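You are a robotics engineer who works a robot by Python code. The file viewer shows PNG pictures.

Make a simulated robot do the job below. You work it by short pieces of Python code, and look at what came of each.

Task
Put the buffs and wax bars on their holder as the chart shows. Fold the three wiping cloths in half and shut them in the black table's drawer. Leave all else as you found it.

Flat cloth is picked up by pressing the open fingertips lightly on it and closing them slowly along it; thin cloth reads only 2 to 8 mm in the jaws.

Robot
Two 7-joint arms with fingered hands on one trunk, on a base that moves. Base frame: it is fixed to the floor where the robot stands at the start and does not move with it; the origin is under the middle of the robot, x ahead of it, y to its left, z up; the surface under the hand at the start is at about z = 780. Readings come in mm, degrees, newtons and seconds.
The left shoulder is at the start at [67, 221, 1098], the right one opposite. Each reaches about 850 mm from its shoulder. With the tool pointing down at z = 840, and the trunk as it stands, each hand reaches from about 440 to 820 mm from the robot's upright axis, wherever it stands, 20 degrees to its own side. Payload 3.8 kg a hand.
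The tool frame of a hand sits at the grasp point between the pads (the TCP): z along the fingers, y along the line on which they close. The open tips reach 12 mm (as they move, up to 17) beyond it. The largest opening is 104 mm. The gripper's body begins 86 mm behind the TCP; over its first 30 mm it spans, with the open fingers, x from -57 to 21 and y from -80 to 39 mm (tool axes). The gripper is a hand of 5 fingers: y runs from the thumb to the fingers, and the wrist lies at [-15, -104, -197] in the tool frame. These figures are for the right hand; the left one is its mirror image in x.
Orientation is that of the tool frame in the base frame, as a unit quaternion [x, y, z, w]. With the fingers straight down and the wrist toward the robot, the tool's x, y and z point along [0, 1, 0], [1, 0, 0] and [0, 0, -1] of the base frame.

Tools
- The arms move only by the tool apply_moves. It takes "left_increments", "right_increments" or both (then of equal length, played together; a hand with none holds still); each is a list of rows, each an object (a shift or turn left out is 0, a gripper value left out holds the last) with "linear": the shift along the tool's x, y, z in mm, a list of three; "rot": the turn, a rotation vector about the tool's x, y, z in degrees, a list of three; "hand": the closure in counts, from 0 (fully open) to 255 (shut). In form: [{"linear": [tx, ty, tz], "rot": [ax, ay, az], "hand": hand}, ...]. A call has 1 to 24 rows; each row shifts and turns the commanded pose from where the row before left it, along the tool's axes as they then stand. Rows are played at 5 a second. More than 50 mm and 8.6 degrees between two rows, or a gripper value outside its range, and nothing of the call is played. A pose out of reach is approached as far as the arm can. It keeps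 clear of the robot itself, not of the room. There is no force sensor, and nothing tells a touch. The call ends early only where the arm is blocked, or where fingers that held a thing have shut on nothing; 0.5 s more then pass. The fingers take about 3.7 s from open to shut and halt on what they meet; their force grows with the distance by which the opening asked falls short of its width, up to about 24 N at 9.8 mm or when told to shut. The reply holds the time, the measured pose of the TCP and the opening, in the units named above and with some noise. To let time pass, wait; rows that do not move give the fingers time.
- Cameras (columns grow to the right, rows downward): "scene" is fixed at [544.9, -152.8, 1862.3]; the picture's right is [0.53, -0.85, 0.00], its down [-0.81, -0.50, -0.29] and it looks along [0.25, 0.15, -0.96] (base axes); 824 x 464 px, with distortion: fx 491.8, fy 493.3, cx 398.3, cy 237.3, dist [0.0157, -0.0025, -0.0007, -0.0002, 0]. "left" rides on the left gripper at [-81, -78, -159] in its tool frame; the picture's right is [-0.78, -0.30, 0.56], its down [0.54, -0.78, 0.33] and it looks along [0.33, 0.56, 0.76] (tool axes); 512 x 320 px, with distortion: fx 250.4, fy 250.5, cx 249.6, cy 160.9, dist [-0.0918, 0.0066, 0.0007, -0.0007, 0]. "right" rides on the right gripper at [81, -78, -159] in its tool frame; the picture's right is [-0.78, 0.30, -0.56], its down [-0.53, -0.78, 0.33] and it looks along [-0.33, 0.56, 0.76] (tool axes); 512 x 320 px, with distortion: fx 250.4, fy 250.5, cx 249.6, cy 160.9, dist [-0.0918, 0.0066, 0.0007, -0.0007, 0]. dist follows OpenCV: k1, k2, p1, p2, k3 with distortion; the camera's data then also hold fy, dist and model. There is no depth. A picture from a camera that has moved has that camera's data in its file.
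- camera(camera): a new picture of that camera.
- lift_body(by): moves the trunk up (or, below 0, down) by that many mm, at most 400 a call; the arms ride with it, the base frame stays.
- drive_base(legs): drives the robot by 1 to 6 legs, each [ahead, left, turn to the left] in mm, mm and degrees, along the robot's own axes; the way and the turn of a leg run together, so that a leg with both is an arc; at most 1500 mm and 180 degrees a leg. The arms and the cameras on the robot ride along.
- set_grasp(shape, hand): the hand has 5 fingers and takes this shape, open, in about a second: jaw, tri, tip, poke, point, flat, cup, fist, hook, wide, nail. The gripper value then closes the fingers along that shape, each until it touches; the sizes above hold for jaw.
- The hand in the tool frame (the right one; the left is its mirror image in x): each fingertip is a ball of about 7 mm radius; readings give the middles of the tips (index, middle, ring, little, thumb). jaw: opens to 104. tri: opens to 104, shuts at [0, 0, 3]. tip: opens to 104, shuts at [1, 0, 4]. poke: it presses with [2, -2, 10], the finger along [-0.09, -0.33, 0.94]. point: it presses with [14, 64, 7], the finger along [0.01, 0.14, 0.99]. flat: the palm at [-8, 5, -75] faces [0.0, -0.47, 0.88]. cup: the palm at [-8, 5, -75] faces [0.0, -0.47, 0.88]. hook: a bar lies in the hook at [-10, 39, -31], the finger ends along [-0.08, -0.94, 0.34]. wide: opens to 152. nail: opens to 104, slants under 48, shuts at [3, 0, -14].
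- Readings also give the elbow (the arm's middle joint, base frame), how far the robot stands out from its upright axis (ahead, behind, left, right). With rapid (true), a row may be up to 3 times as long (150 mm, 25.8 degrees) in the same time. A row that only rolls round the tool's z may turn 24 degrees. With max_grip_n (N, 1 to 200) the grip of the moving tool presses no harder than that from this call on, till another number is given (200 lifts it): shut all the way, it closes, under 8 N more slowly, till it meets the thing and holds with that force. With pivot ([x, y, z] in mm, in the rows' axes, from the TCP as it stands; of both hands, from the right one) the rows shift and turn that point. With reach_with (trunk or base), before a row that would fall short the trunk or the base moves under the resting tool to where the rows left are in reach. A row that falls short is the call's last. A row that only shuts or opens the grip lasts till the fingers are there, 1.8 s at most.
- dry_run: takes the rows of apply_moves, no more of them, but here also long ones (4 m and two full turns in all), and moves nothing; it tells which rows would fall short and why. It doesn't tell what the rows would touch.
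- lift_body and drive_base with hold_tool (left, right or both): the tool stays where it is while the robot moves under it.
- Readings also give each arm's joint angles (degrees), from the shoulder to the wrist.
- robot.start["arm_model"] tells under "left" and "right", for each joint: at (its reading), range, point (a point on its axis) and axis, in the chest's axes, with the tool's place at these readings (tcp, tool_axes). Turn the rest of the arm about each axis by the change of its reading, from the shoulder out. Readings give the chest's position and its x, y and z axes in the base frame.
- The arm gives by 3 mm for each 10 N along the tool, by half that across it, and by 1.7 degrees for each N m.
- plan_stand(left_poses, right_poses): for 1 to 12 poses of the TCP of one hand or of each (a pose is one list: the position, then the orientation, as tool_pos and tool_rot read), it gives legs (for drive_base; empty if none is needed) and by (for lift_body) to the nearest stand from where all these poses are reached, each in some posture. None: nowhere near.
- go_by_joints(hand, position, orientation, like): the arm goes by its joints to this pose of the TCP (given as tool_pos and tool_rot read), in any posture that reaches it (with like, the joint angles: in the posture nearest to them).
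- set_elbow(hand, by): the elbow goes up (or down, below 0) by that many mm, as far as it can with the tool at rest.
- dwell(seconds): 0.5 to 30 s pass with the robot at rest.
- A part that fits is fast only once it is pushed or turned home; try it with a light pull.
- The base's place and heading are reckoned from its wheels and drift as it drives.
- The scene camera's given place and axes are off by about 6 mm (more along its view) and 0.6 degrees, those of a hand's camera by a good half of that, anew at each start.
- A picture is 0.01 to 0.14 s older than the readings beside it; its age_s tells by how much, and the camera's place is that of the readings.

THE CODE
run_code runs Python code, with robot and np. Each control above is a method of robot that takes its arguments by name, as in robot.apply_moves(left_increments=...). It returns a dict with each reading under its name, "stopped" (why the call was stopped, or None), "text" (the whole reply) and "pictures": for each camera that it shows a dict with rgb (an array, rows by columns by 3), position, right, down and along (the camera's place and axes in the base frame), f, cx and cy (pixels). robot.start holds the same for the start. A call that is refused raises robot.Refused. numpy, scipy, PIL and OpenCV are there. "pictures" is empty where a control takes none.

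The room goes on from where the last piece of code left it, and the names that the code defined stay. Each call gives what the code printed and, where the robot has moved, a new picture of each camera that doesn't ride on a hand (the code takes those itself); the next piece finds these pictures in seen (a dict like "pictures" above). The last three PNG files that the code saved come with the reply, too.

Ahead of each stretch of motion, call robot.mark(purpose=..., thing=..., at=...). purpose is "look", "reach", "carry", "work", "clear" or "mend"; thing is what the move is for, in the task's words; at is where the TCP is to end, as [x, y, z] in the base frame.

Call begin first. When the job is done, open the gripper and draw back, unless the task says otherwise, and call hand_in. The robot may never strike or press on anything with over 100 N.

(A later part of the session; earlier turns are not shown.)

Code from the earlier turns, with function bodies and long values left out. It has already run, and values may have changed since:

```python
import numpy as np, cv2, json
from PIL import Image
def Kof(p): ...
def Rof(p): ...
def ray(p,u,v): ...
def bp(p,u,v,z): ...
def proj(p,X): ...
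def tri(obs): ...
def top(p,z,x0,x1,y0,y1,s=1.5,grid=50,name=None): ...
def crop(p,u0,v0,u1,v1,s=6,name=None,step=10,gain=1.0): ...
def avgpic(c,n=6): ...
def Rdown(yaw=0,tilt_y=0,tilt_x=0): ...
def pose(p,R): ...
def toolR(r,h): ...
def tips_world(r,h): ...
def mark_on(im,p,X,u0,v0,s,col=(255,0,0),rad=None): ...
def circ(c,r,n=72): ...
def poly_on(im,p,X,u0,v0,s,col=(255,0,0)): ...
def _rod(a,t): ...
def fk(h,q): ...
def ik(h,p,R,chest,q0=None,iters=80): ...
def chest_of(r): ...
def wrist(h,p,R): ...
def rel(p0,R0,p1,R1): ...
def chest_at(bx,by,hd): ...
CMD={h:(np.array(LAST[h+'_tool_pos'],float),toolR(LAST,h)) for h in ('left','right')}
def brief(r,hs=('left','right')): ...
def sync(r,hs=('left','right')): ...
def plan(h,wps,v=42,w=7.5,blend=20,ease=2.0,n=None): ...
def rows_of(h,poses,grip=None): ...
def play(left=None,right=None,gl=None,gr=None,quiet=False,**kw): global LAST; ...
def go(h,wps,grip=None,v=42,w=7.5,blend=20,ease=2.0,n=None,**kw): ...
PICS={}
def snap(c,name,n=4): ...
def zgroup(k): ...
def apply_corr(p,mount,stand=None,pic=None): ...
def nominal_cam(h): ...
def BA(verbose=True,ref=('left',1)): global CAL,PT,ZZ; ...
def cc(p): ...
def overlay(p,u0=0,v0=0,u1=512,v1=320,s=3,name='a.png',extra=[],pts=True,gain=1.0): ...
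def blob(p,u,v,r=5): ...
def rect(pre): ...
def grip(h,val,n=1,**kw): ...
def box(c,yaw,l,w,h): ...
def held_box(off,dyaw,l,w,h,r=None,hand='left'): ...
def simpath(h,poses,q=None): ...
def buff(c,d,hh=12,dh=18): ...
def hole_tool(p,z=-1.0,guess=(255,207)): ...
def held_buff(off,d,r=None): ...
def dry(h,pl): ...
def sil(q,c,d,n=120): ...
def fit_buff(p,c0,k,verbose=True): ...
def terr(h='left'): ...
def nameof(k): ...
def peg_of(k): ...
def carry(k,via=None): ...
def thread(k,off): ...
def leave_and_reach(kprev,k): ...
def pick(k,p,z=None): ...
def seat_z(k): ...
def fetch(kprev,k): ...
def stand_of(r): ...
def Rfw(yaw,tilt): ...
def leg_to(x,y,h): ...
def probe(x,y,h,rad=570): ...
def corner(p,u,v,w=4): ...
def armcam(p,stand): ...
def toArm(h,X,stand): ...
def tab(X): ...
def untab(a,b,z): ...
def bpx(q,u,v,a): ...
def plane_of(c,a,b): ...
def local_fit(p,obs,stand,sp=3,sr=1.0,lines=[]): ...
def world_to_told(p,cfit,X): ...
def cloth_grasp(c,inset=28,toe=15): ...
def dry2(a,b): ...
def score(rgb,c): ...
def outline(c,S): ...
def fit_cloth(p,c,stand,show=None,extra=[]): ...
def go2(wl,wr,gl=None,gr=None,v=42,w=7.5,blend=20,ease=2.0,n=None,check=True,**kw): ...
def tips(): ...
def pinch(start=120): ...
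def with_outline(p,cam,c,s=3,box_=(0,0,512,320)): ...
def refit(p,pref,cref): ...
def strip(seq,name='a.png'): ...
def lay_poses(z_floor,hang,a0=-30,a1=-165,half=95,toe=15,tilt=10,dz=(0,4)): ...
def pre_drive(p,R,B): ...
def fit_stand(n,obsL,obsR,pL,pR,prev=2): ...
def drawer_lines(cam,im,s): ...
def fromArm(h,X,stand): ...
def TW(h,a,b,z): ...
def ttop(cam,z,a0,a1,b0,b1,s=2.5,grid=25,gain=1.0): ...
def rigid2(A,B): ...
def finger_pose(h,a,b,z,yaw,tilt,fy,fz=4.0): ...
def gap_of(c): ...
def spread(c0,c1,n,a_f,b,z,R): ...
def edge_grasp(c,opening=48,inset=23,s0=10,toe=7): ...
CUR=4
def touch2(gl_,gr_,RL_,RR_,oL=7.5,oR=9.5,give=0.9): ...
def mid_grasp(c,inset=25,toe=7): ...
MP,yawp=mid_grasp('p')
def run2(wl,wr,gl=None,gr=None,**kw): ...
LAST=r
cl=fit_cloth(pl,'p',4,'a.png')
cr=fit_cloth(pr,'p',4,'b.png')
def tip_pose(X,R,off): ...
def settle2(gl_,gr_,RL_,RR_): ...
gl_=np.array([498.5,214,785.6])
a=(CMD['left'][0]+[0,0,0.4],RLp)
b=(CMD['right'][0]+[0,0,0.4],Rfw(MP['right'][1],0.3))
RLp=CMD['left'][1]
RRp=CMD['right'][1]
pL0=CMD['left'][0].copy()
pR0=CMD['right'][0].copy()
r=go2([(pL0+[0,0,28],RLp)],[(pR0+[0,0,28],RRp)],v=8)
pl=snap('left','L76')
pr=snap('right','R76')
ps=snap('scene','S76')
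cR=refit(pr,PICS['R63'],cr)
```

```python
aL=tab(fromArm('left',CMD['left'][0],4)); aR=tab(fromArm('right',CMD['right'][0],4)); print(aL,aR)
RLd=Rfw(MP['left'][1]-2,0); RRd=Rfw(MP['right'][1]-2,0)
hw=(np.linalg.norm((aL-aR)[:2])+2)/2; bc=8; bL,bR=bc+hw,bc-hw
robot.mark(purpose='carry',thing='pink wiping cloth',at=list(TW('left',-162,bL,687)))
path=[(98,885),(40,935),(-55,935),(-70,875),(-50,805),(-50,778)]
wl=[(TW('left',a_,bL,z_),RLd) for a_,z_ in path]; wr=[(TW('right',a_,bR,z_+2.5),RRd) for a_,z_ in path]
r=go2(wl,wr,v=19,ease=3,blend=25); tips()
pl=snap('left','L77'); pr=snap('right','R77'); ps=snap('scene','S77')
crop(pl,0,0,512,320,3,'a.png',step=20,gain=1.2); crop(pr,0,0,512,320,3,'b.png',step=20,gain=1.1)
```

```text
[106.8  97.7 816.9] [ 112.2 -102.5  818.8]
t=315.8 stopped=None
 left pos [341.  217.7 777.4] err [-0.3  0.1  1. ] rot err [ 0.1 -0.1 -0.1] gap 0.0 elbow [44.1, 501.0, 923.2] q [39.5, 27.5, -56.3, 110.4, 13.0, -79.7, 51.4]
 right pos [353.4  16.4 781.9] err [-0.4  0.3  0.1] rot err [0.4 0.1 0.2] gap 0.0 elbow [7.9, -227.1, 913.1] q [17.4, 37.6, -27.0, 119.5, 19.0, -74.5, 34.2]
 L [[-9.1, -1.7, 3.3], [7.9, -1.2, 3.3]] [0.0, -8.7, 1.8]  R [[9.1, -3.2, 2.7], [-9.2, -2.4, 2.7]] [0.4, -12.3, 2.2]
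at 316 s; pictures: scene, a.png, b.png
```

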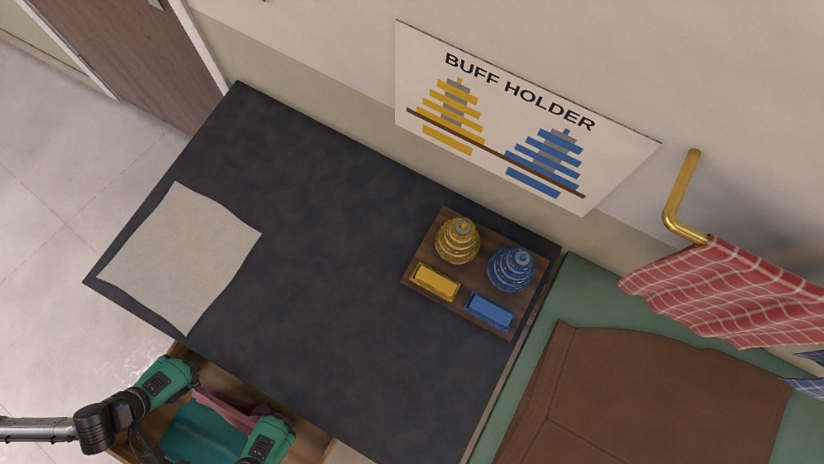

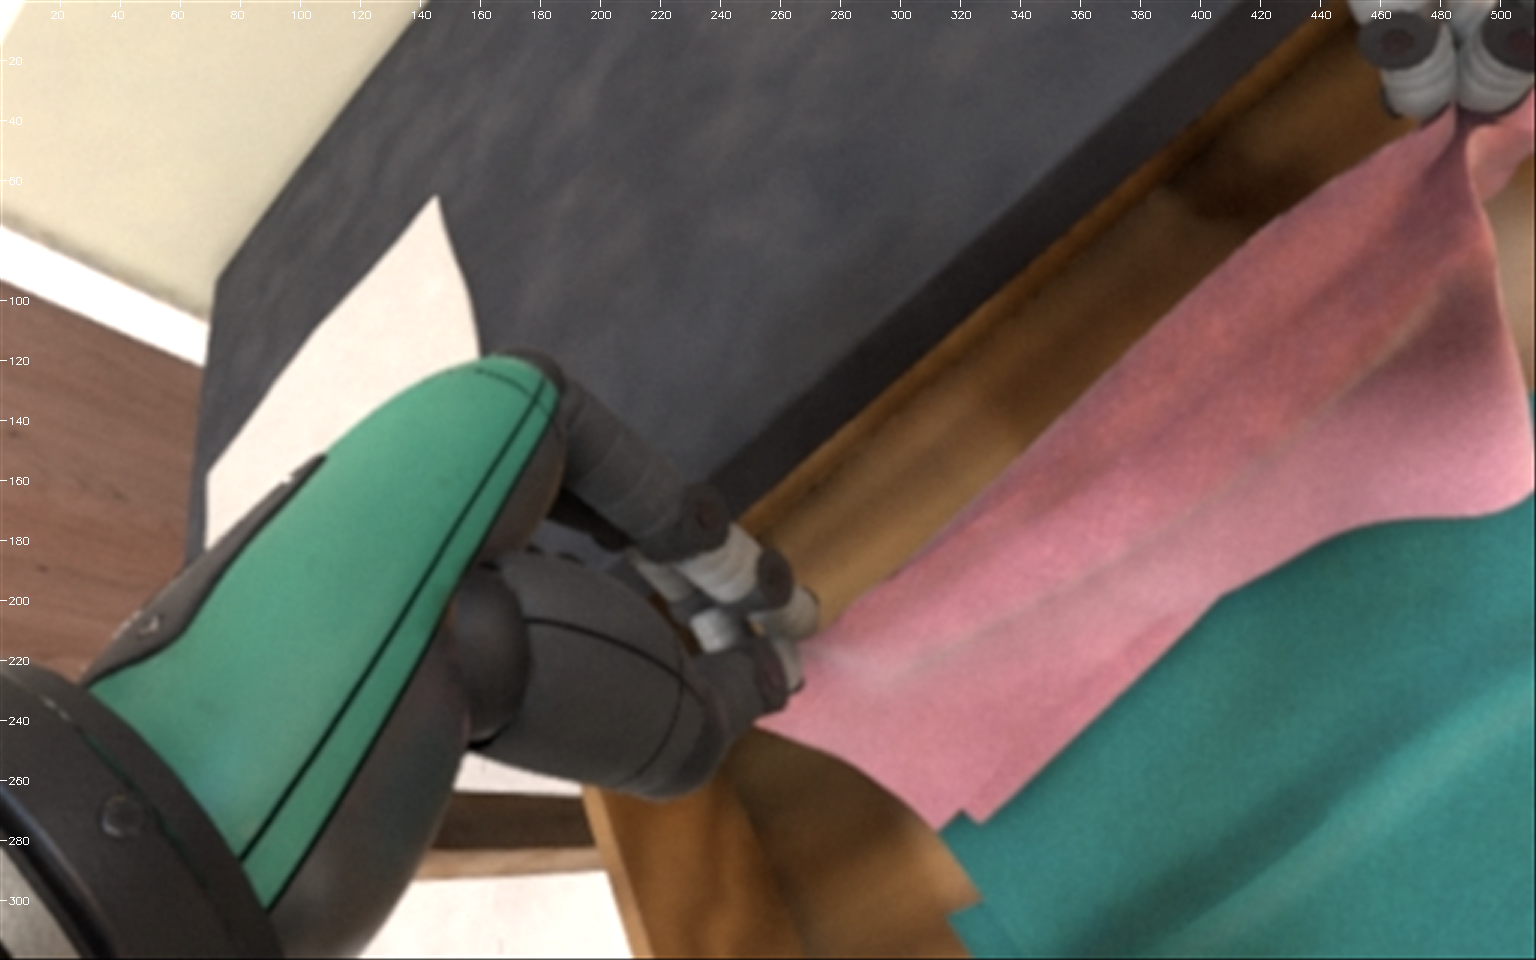

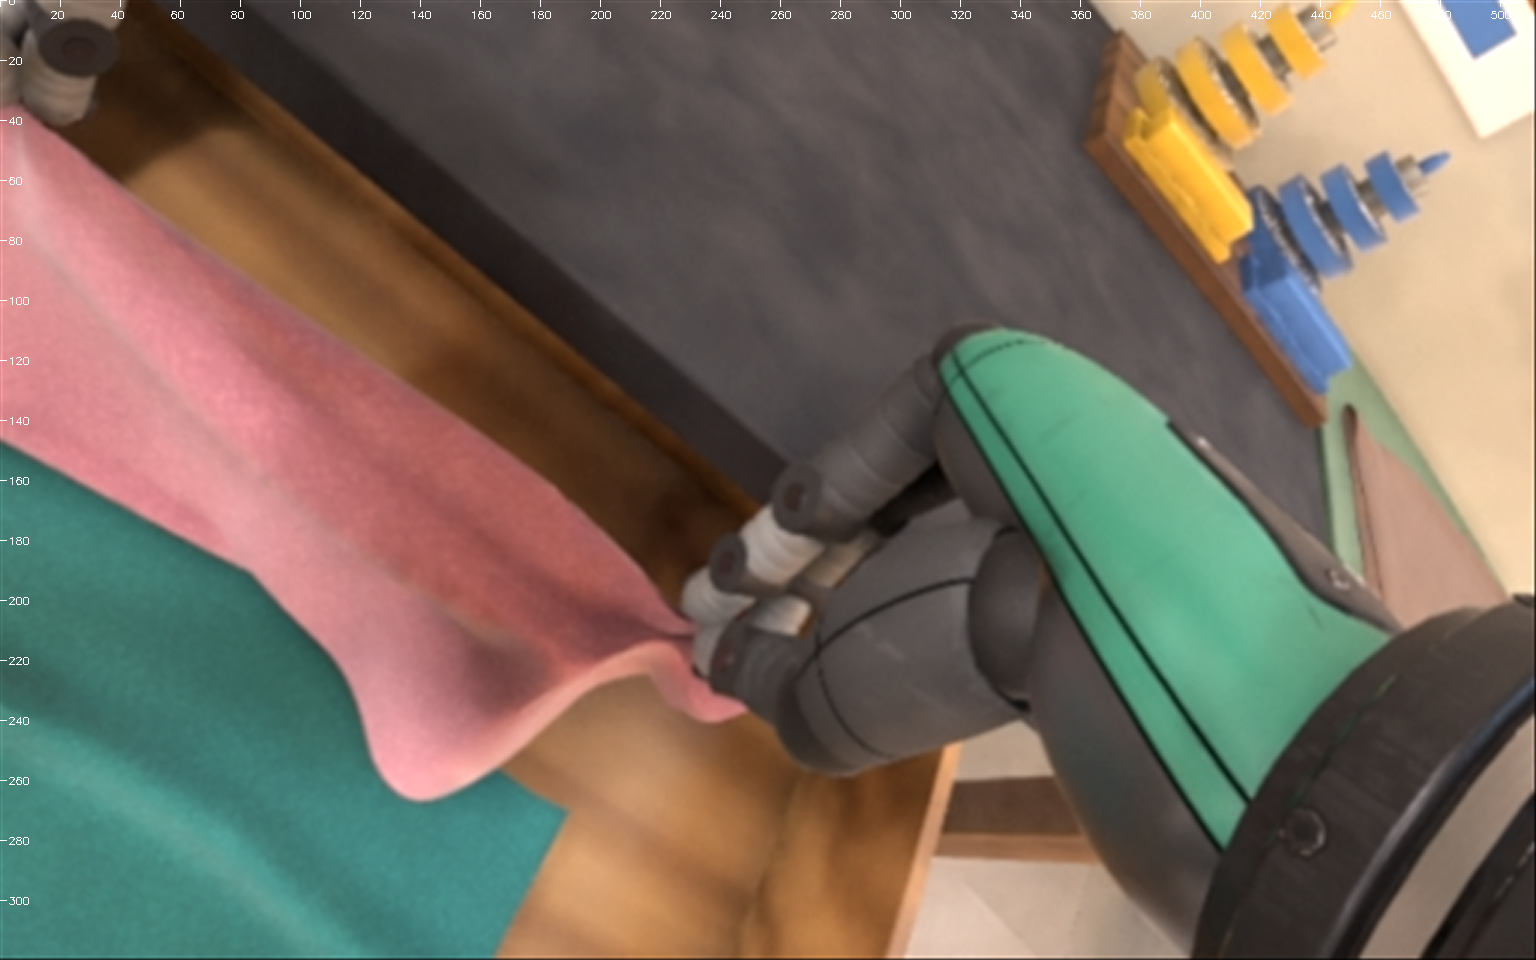

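```python
ps=snap('scene','S77',8); crop(ps,150,350,320,464,9,'s.png',gain=2.0)
cL=armcam(pl,4); cR=armcam(pr,4)
for n,uv in [('NL',(312.5,277)),('FL',(326,274.5)),('x',(407,199)),('flute',(500,171))]: print(n,[np.round(tab(bp(cL,*uv,z))) for z in (672,685,700)])
for n,uv in [('flute',(140,266)),('x',(83,190)),('e',(0,146))]: print(n,[np.round(tab(bp(cR,*uv,z))) for z in (672,685,700)])
print(tri([(cL,407,199),(cR,83,190)]),tri([(cL,505,169),(cR,135,266)]))
```

```text
NL [array([-96., 131., 672.]), array([-99., 126., 685.]), array([-101.,  121.,  700.])]
FL [array([-101.,  117.,  672.]), array([-103.,  113.,  685.]), array([-105.,  109.,  700.])]
x [array([-87.,  11., 672.]), array([-89.,  13., 685.]), array([-92.,  14., 700.])]
flute [array([-115.,  -62.,  672.]), array([-116.,  -57.,  685.]), array([-117.,  -52.,  700.])]
flute [array([-117.,  -69.,  672.]), array([-118.,  -67.,  685.]), array([-119.,  -64.,  700.])]
x [array([-88.,  16., 672.]), array([-91.,  14., 685.]), array([-94.,  11., 700.])]
e [array([-100.,   94.,  672.]), array([-102.,   88.,  685.]), array([-104.,   81.,  700.])]
(array([304. , 120. , 689.7]), [0.9016578885127475, 0.9016578885127727]) (array([281.3,  41.7, 677.7]), [1.5867677200403287, 1.5867677200402504])
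at 317 s; pictures: s.png
```

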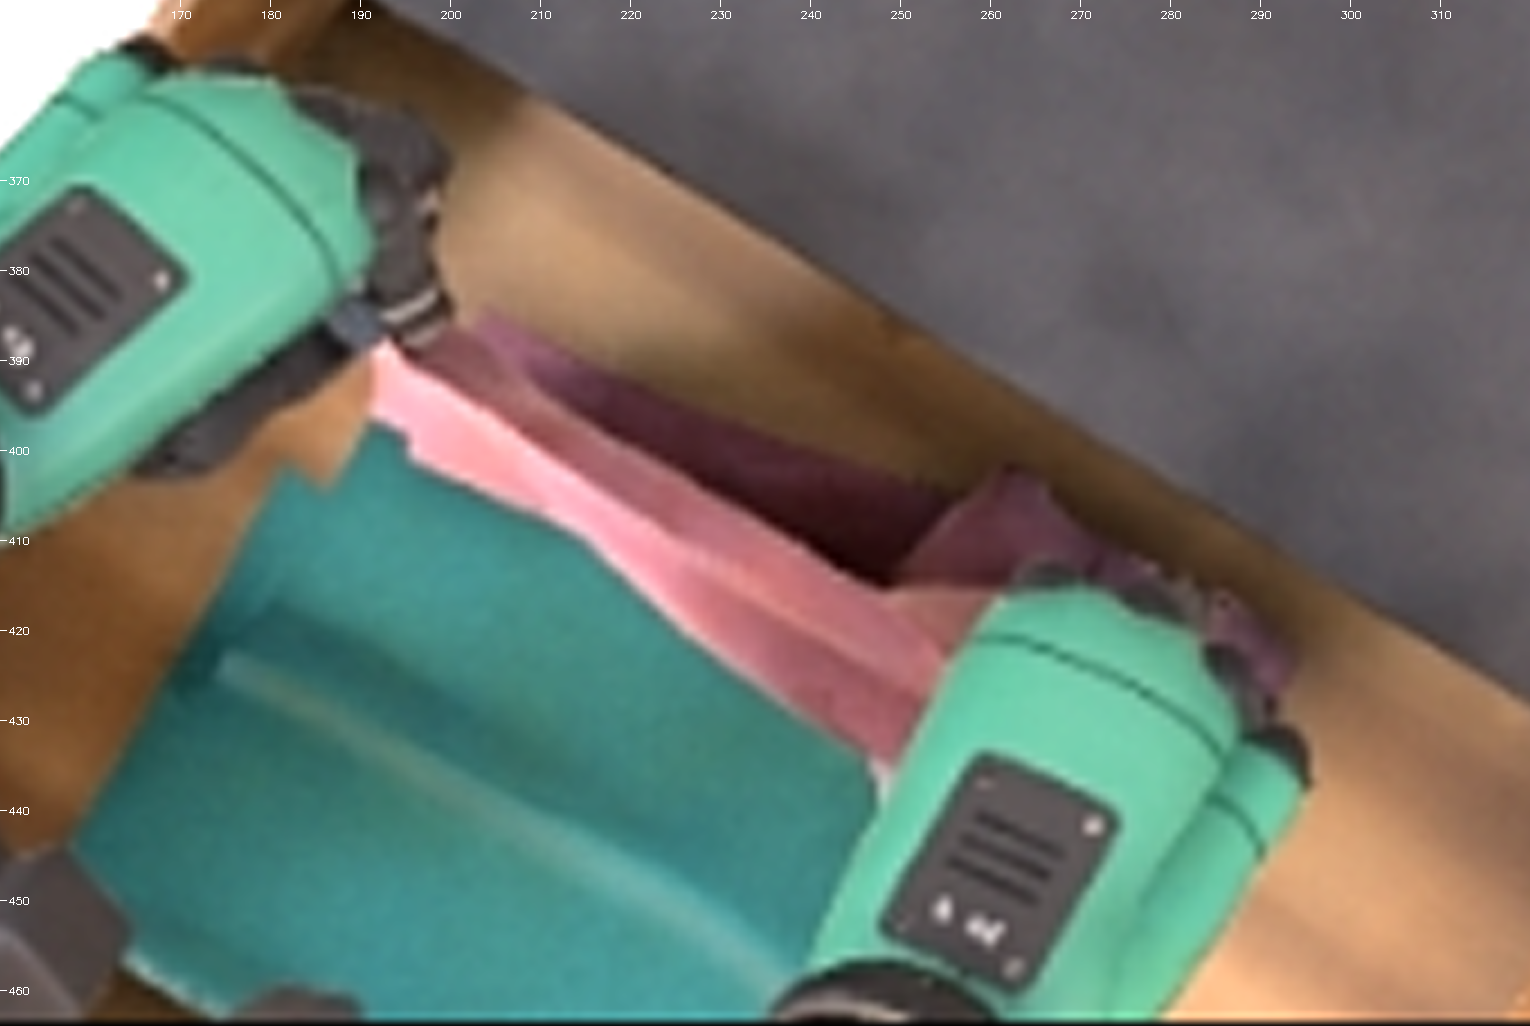

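```python
robot.mark(purpose='mend',thing='pink wiping cloth',at=list(TW('left',-162,bL,687)))
wl=[(TW('left',-48,bL,815),RLd),(TW('left',-30,bL+1,836),RLd)]; wr=[(TW('right',-48,bR,817.5),RRd),(TW('right',-30,bR-2,838.5),RRd)]
r=go2(wl,wr,v=12,ease=2.5,blend=12); tips()
pl=snap('left','L78'); pr=snap('right','R78'); ps=snap('scene','S78',8)
crop(pl,0,0,512,320,3,'a.png',step=20,gain=1.2); crop(pr,0,0,512,320,3,'b.png',step=20,gain=1.1); crop(ps,150,340,320,464,9,'s.png',gain=2.0)
```

```text
t=318.6 stopped=None
 left pos [361.4 219.  835.5] err [ 0.2 -0.6  1.1] rot err [0.  0.  0.1] gap 0.0 elbow [69.0, 493.0, 937.1] q [45.1, 25.3, -52.2, 111.1, 18.3, -86.4, 48.0]
 right pos [372.9  16.5 840.3] err [-0.9  1.3  0.5] rot err [ 0.4 -0.   0.2] gap 0.0 elbow [40.2, -220.1, 920.9] q [25.4, 36.4, -25.0, 120.4, 24.3, -83.0, 32.1]
 L [[-9.1, -1.7, 3.3], [7.9, -1.2, 3.3]] [0.0, -8.7, 1.8]  R [[8.6, -1.7, 1.4], [-9.2, -2.4, 2.7]] [0.4, -12.3, 2.2]
at 319 s; pictures: scene, a.png, b.png, s.png
```

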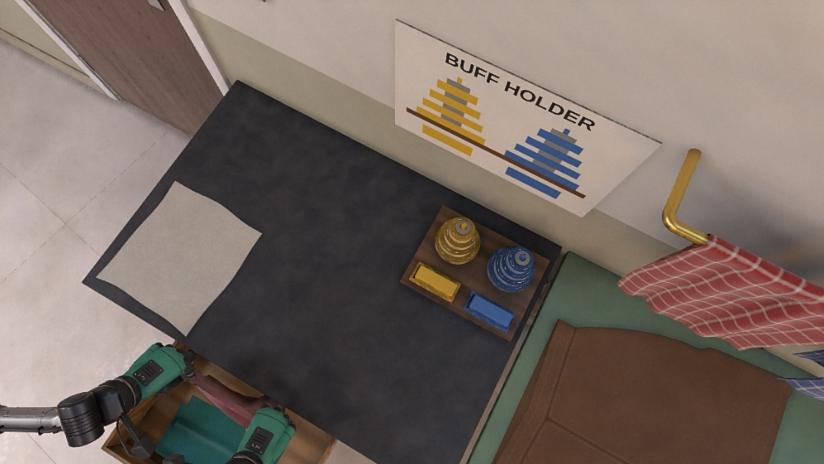

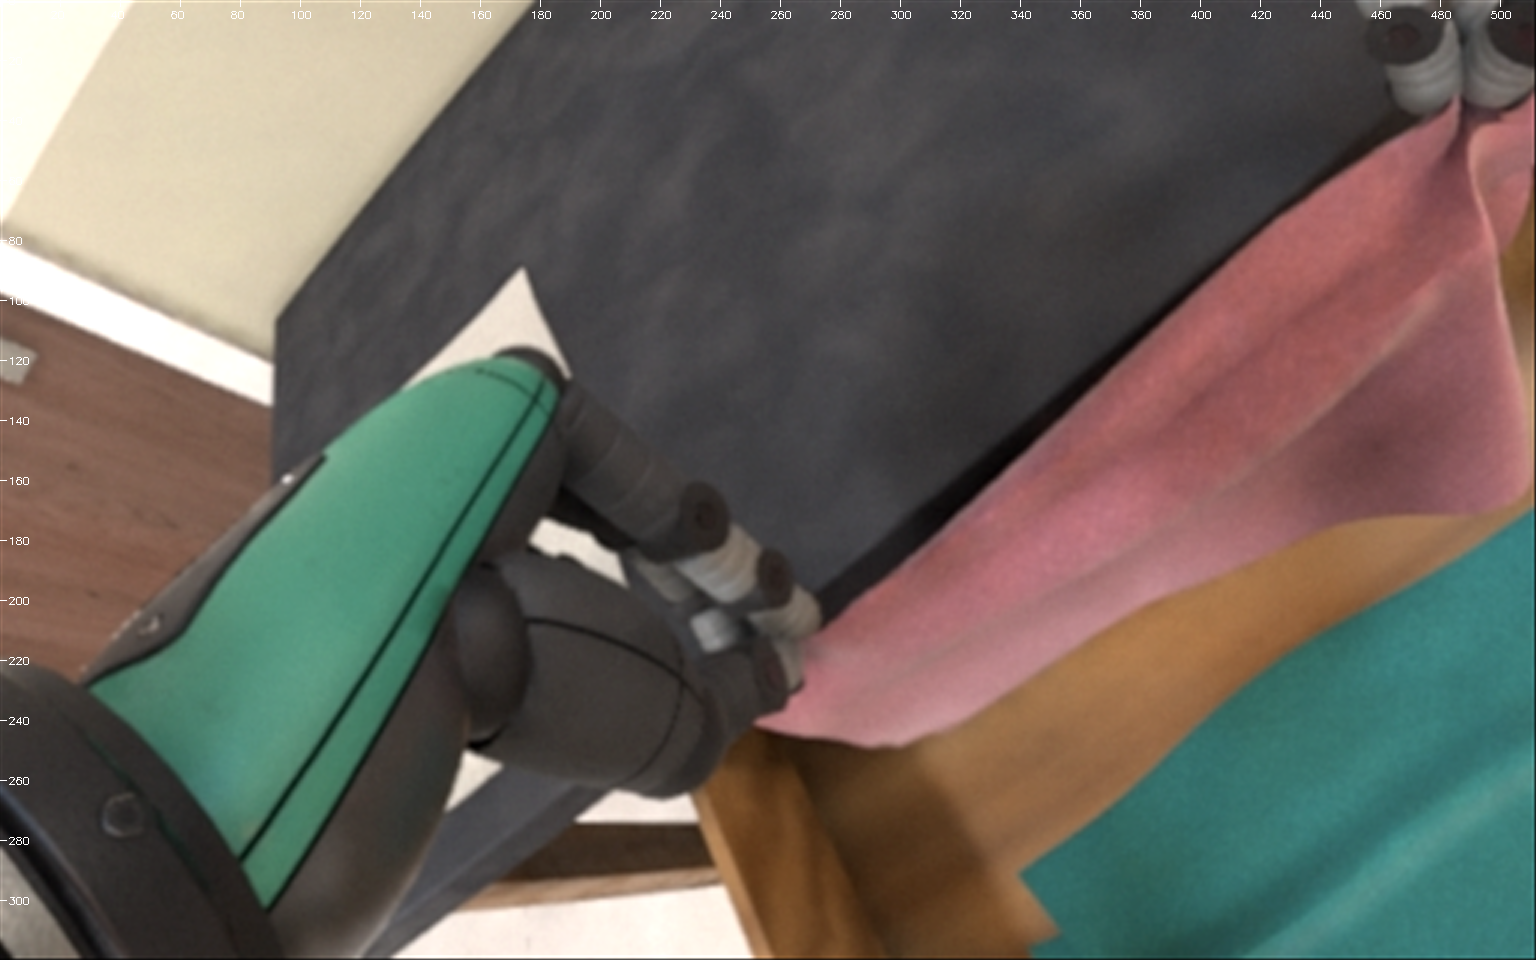

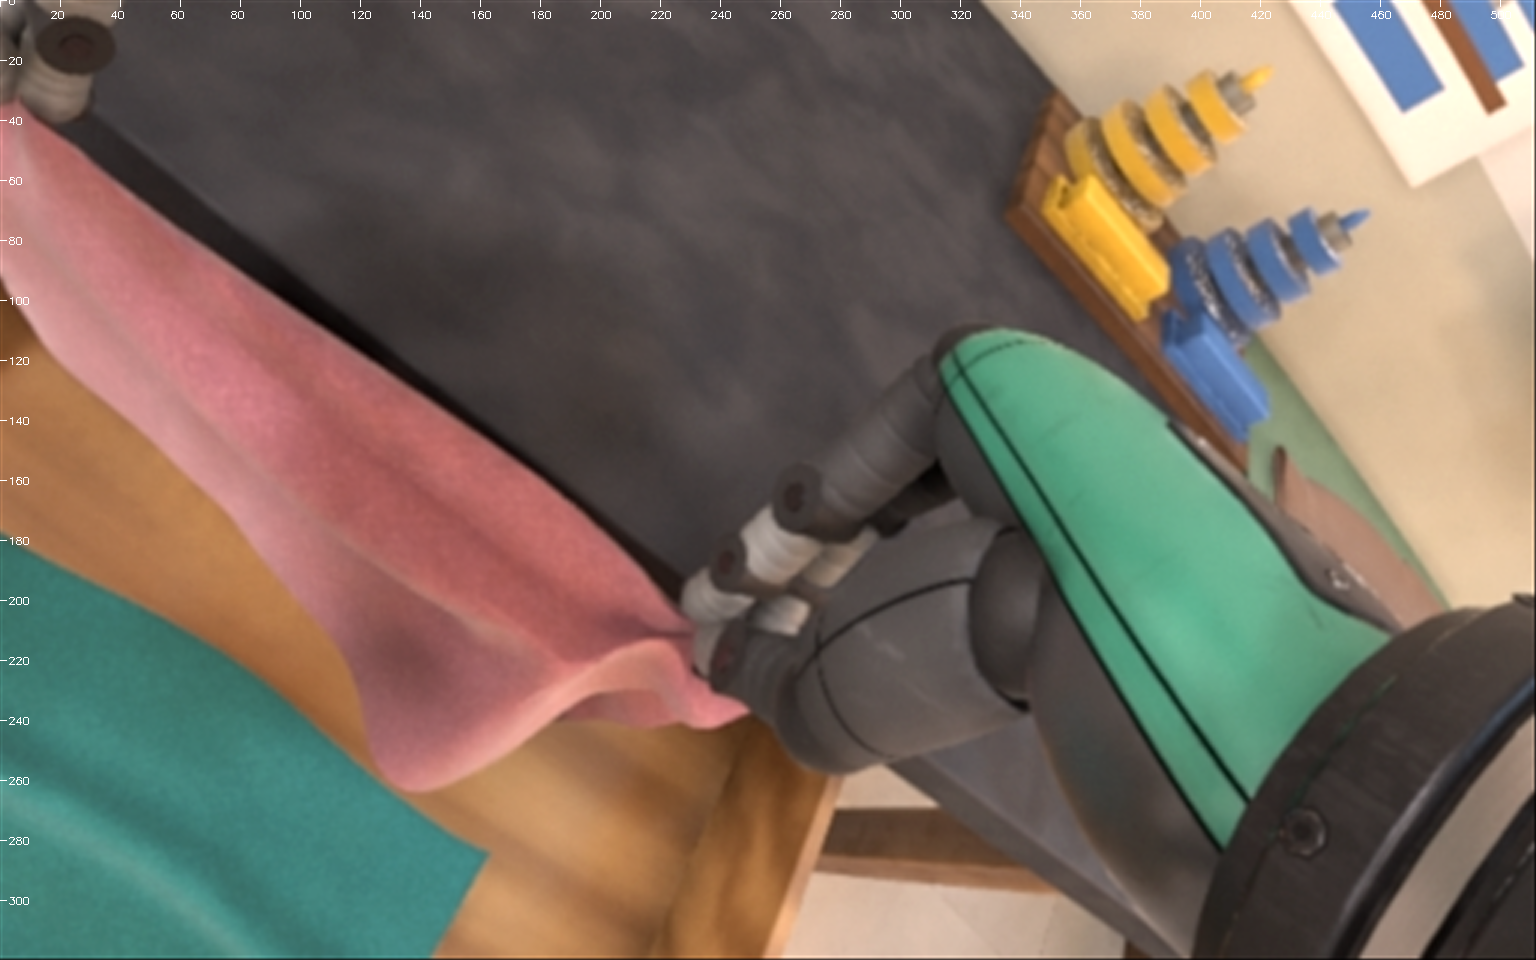

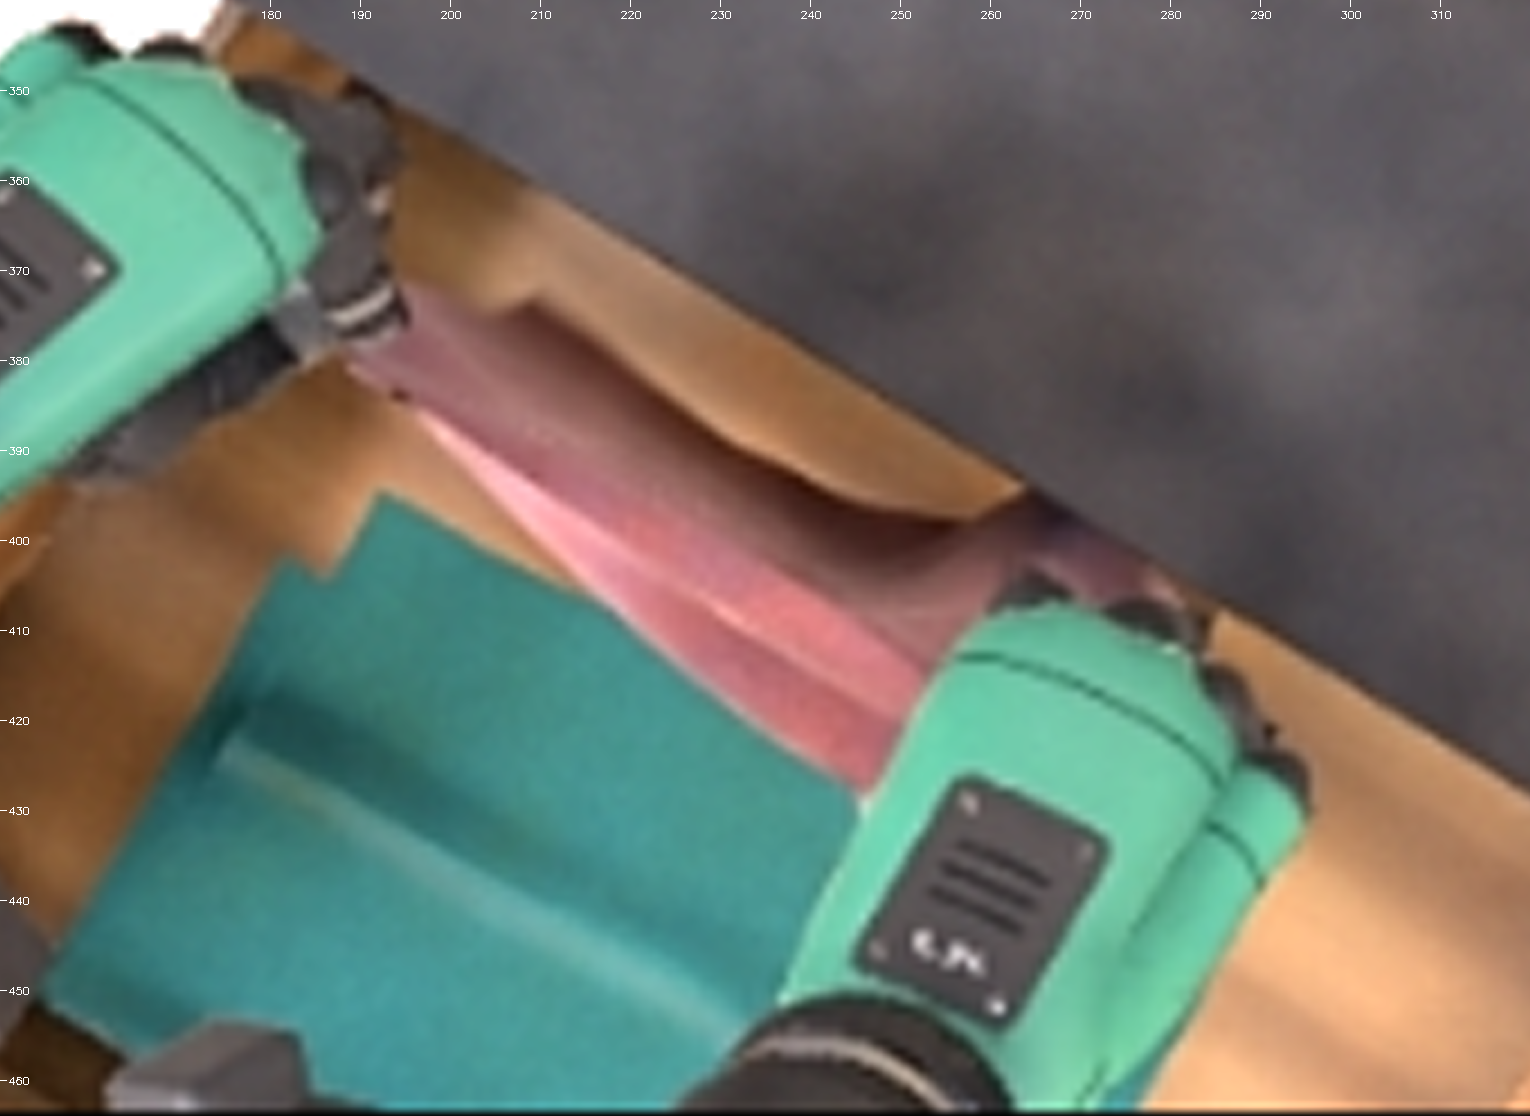

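```python
import inspect
s=snap('scene','s_p0'); l=snap('left','l_p0'); r=snap('right','r_p0')
Image.fromarray(s['rgb']).resize((1648,928),Image.BICUBIC).save('a.png')
Image.fromarray(np.hstack([l['rgb'],r['rgb']])).resize((2048,640),Image.BICUBIC).save('b.png')
brief(LAST); print(bL,bR,CUR)
```

```text
t=318.6 stopped=None
 left pos [361.4 219.  835.5] err [ 0.2 -0.6  1.1] rot err [0.  0.  0.1] gap 0.0 elbow [69.0, 493.0, 937.1] q [45.1, 25.3, -52.2, 111.1, 18.3, -86.4, 48.0]
 right pos [372.9  16.5 840.3] err [-0.9  1.3  0.5] rot err [ 0.4 -0.   0.2] gap 0.0 elbow [40.2, -220.1, 920.9] q [25.4, 36.4, -25.0, 120.4, 24.3, -83.0, 32.1]
109.1429412398357 -93.1429412398357 4
at 320 s; pictures: a.png
```

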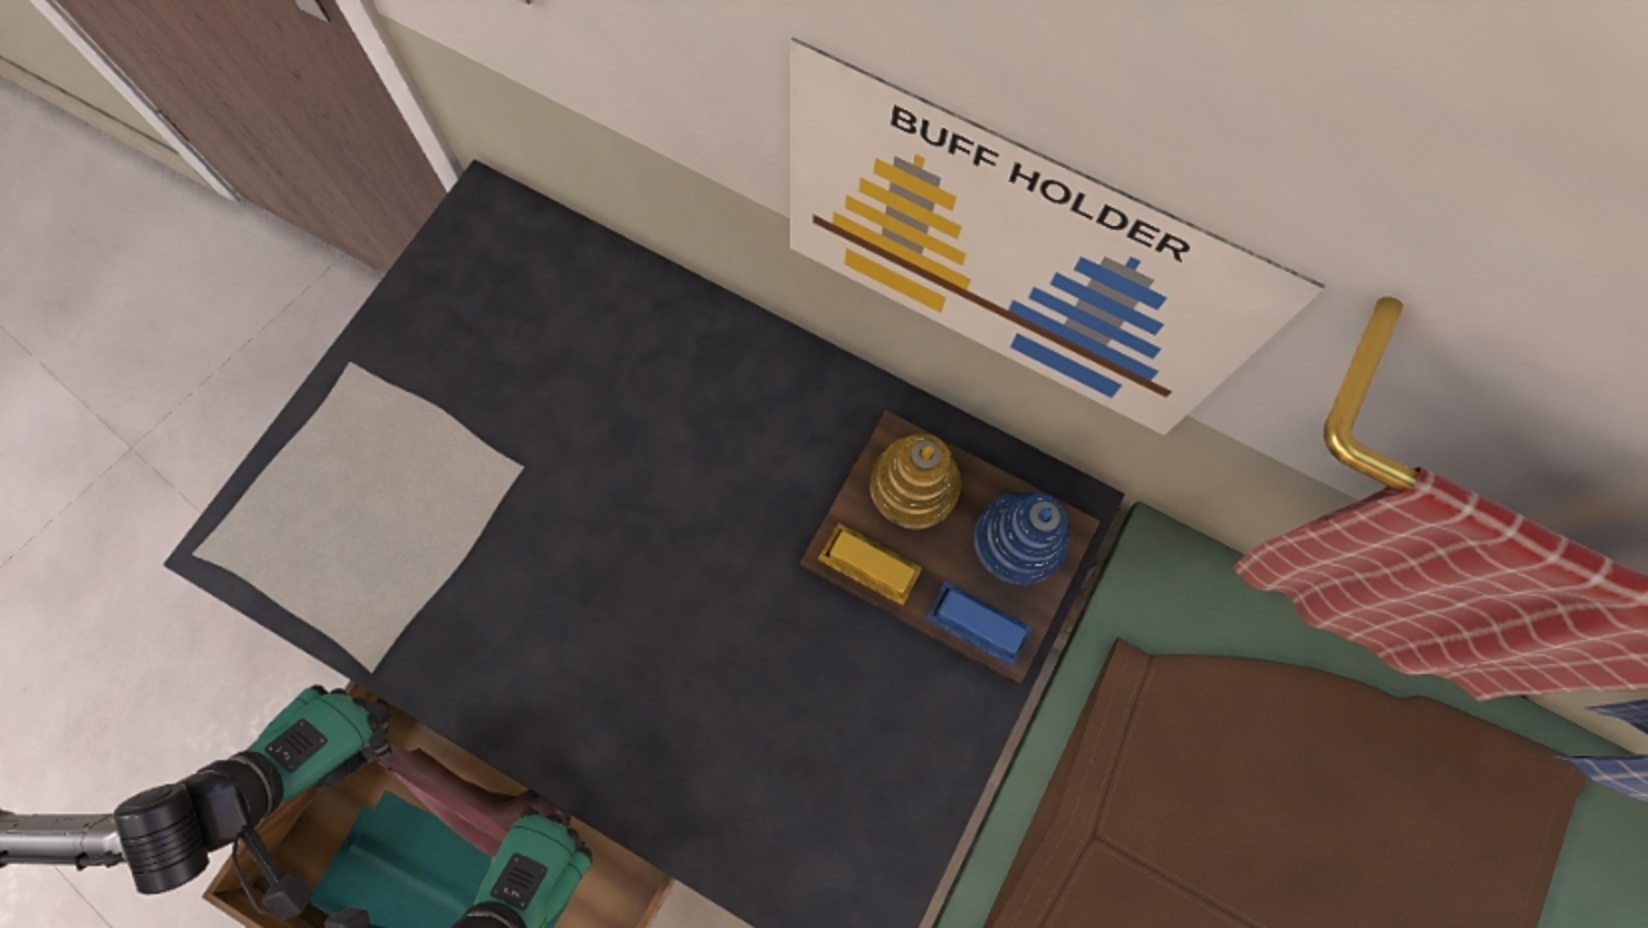

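```python
crop(PICS['l_p0'],0,0,512,320,3,'a.png',step=40,gain=1.3); crop(PICS['r_p0'],0,0,512,320,3,'b.png',step=40,gain=1.3)
crop(PICS['s_p0'],90,330,350,464,6,'c.png',step=20,gain=1.4);
```

```text
at 320 s; pictures: a.png, b.png, c.png
```

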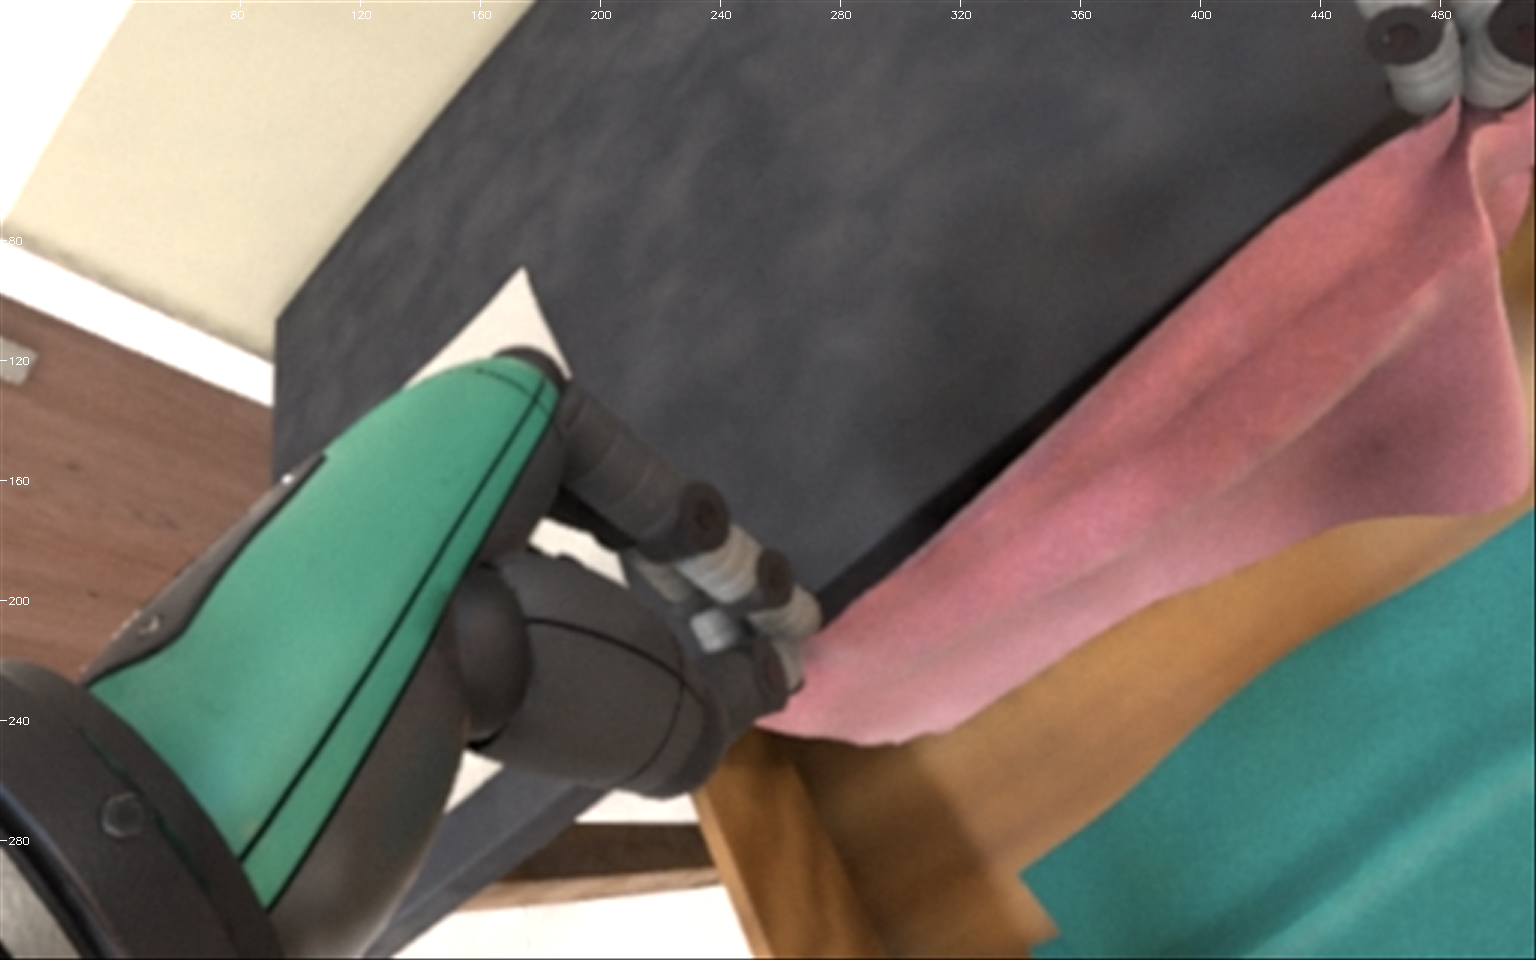

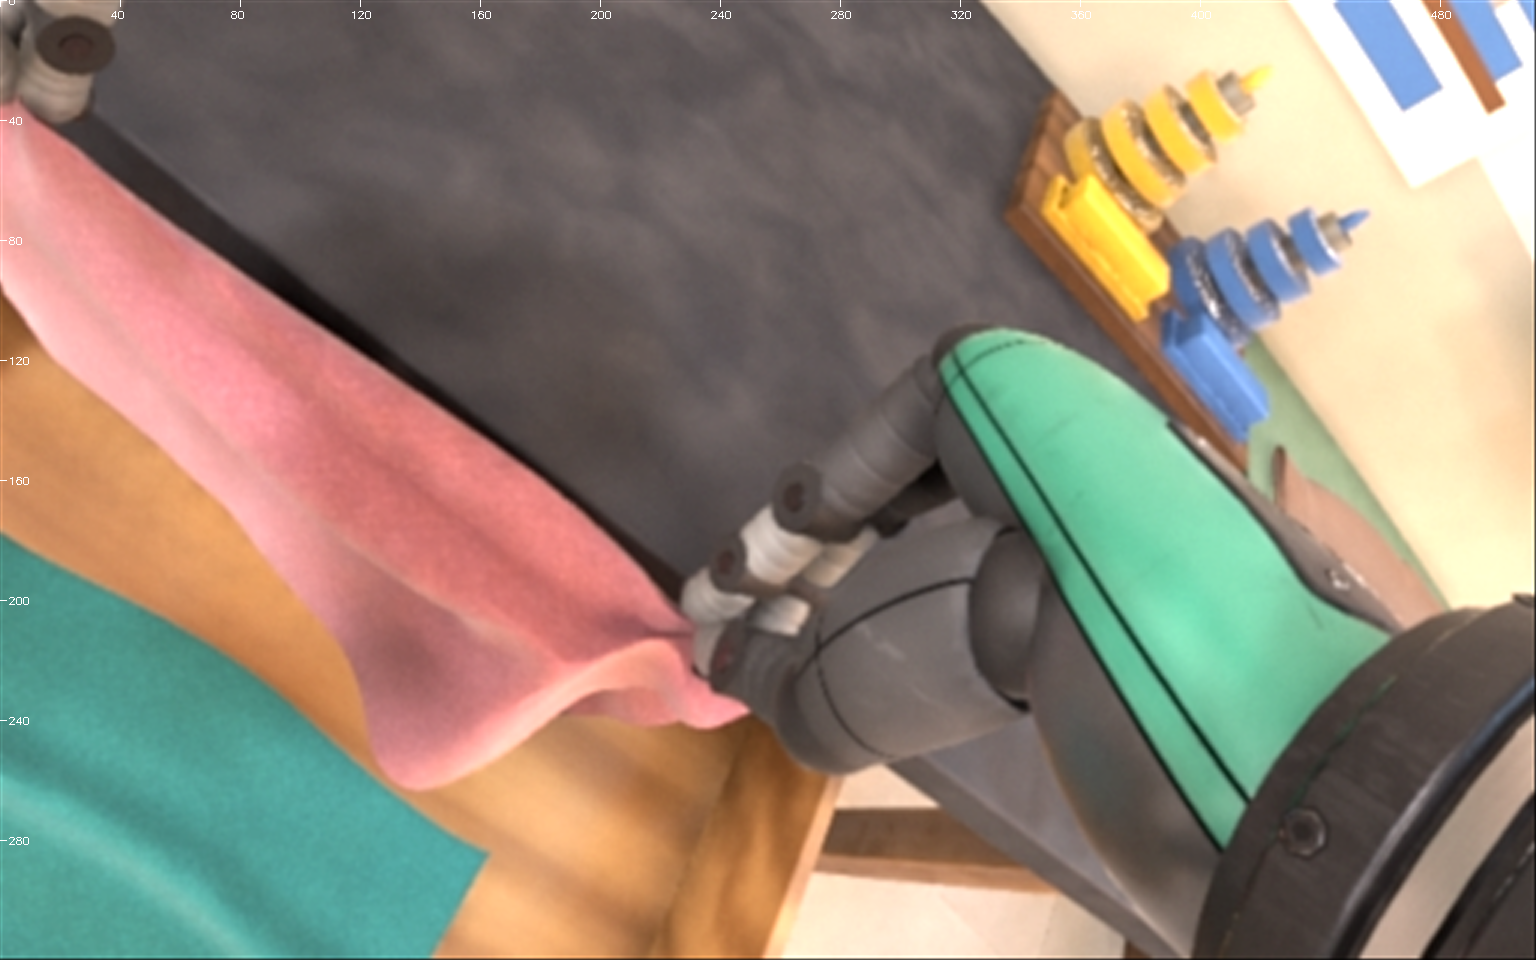

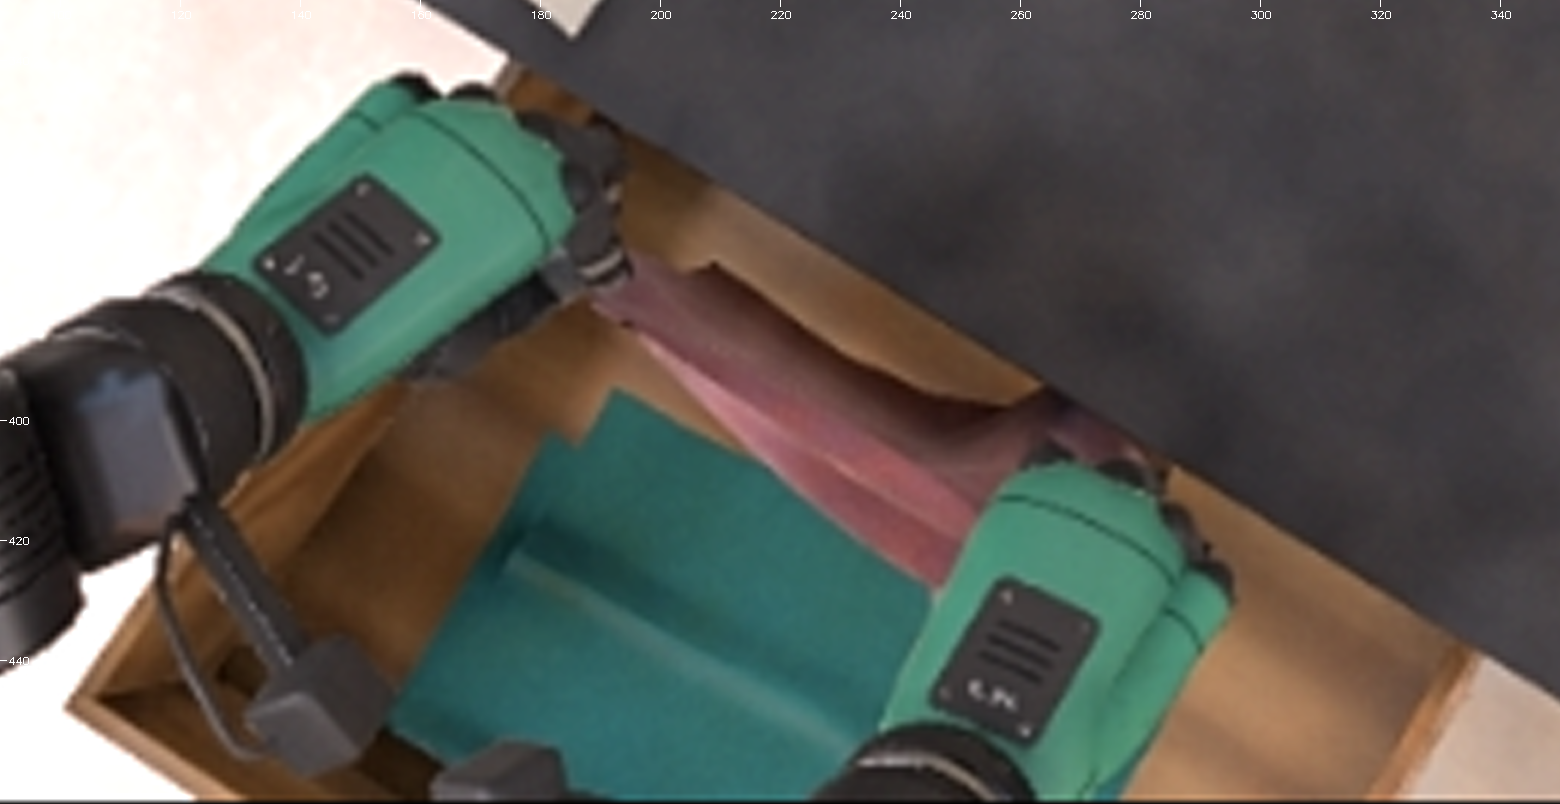

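```python
for h in ('left','right'):
    p=np.array(LAST[h+'_tool_pos']); R=toolR(LAST,h)
    F=np.array(LAST[h+'_fingertips'],float)
    print(h,F.tolist())
    print([np.round(tab(fromArm(h,f,CUR)),0).tolist() for f in F] if abs(F).max()>200 else '')
print(CAL[('left',4)],CAL[('right',4)])
print(RLd.as_matrix().round(3),RRd.as_matrix().round(3))
```

```text
left [[-9.1, -1.7, 3.3], [7.9, -1.2, 3.3], [25.6, -4.0, -65.0], [37.0, -4.4, -70.5], [0.0, -8.7, 1.8]]

right [[8.6, -1.7, 1.4], [-9.2, -2.4, 2.7], [-24.5, -4.4, -65.3], [-37.6, -5.1, -70.3], [0.4, -12.3, 2.2]]

[-1.2  1.5  1.7  0.  -0.1  0.3] [-3.   0.4 -1.7 -0.   0.1  0.1]
[[ 0.1  1.   0. ]
 [ 1.  -0.1  0. ]
 [ 0.   0.  -1. ]] [[-0.2  1.   0. ]
 [ 1.   0.2  0. ]
 [ 0.   0.  -1. ]]
at 320 s; pictures: none, as the robot has not moved
```

```python
robot.mark(purpose='carry',thing='pink wiping cloth',at=[float(v) for v in TW('left',-165,125,688)])
r=run2([(TW('left',-27,bL-17,795),RLd),(TW('left',-32,bL-20,770),RLd)],[(TW('right',-27,bR-20,798),RRd),(TW('right',-32,bR-23,773),RRd)],gl=255,gr=255,v=20,ease=2)
s=snap('scene','s_p1'); l=snap('left','l_p1'); r=snap('right','r_p1')
crop(l,0,0,512,320,3,'a.png',step=40,gain=1.3); crop(r,0,0,512,320,3,'b.png',step=40,gain=1.3)
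crop(s,90,330,350,464,6,'c.png',step=20,gain=1.4);
```

```text
t=321.5 stopped=None
 left pos [360.3 197.7 770.4] err [ 0.1 -0.8  2. ] rot err [0.  0.  0.1] gap 0.0 elbow [58.1, 479.2, 920.8] q [41.7, 22.8, -57.3, 104.0, 12.2, -78.5, 51.0]
 right pos [372.9  -4.7 774.5] err [-0.1  1.2  0.2] rot err [ 0.4 -0.   0.2] gap 0.0 elbow [10.0, -230.1, 916.0] q [17.9, 38.3, -24.6, 115.3, 21.9, -71.3, 30.8]
at 322 s; pictures: scene, a.png, b.png, c.png
```

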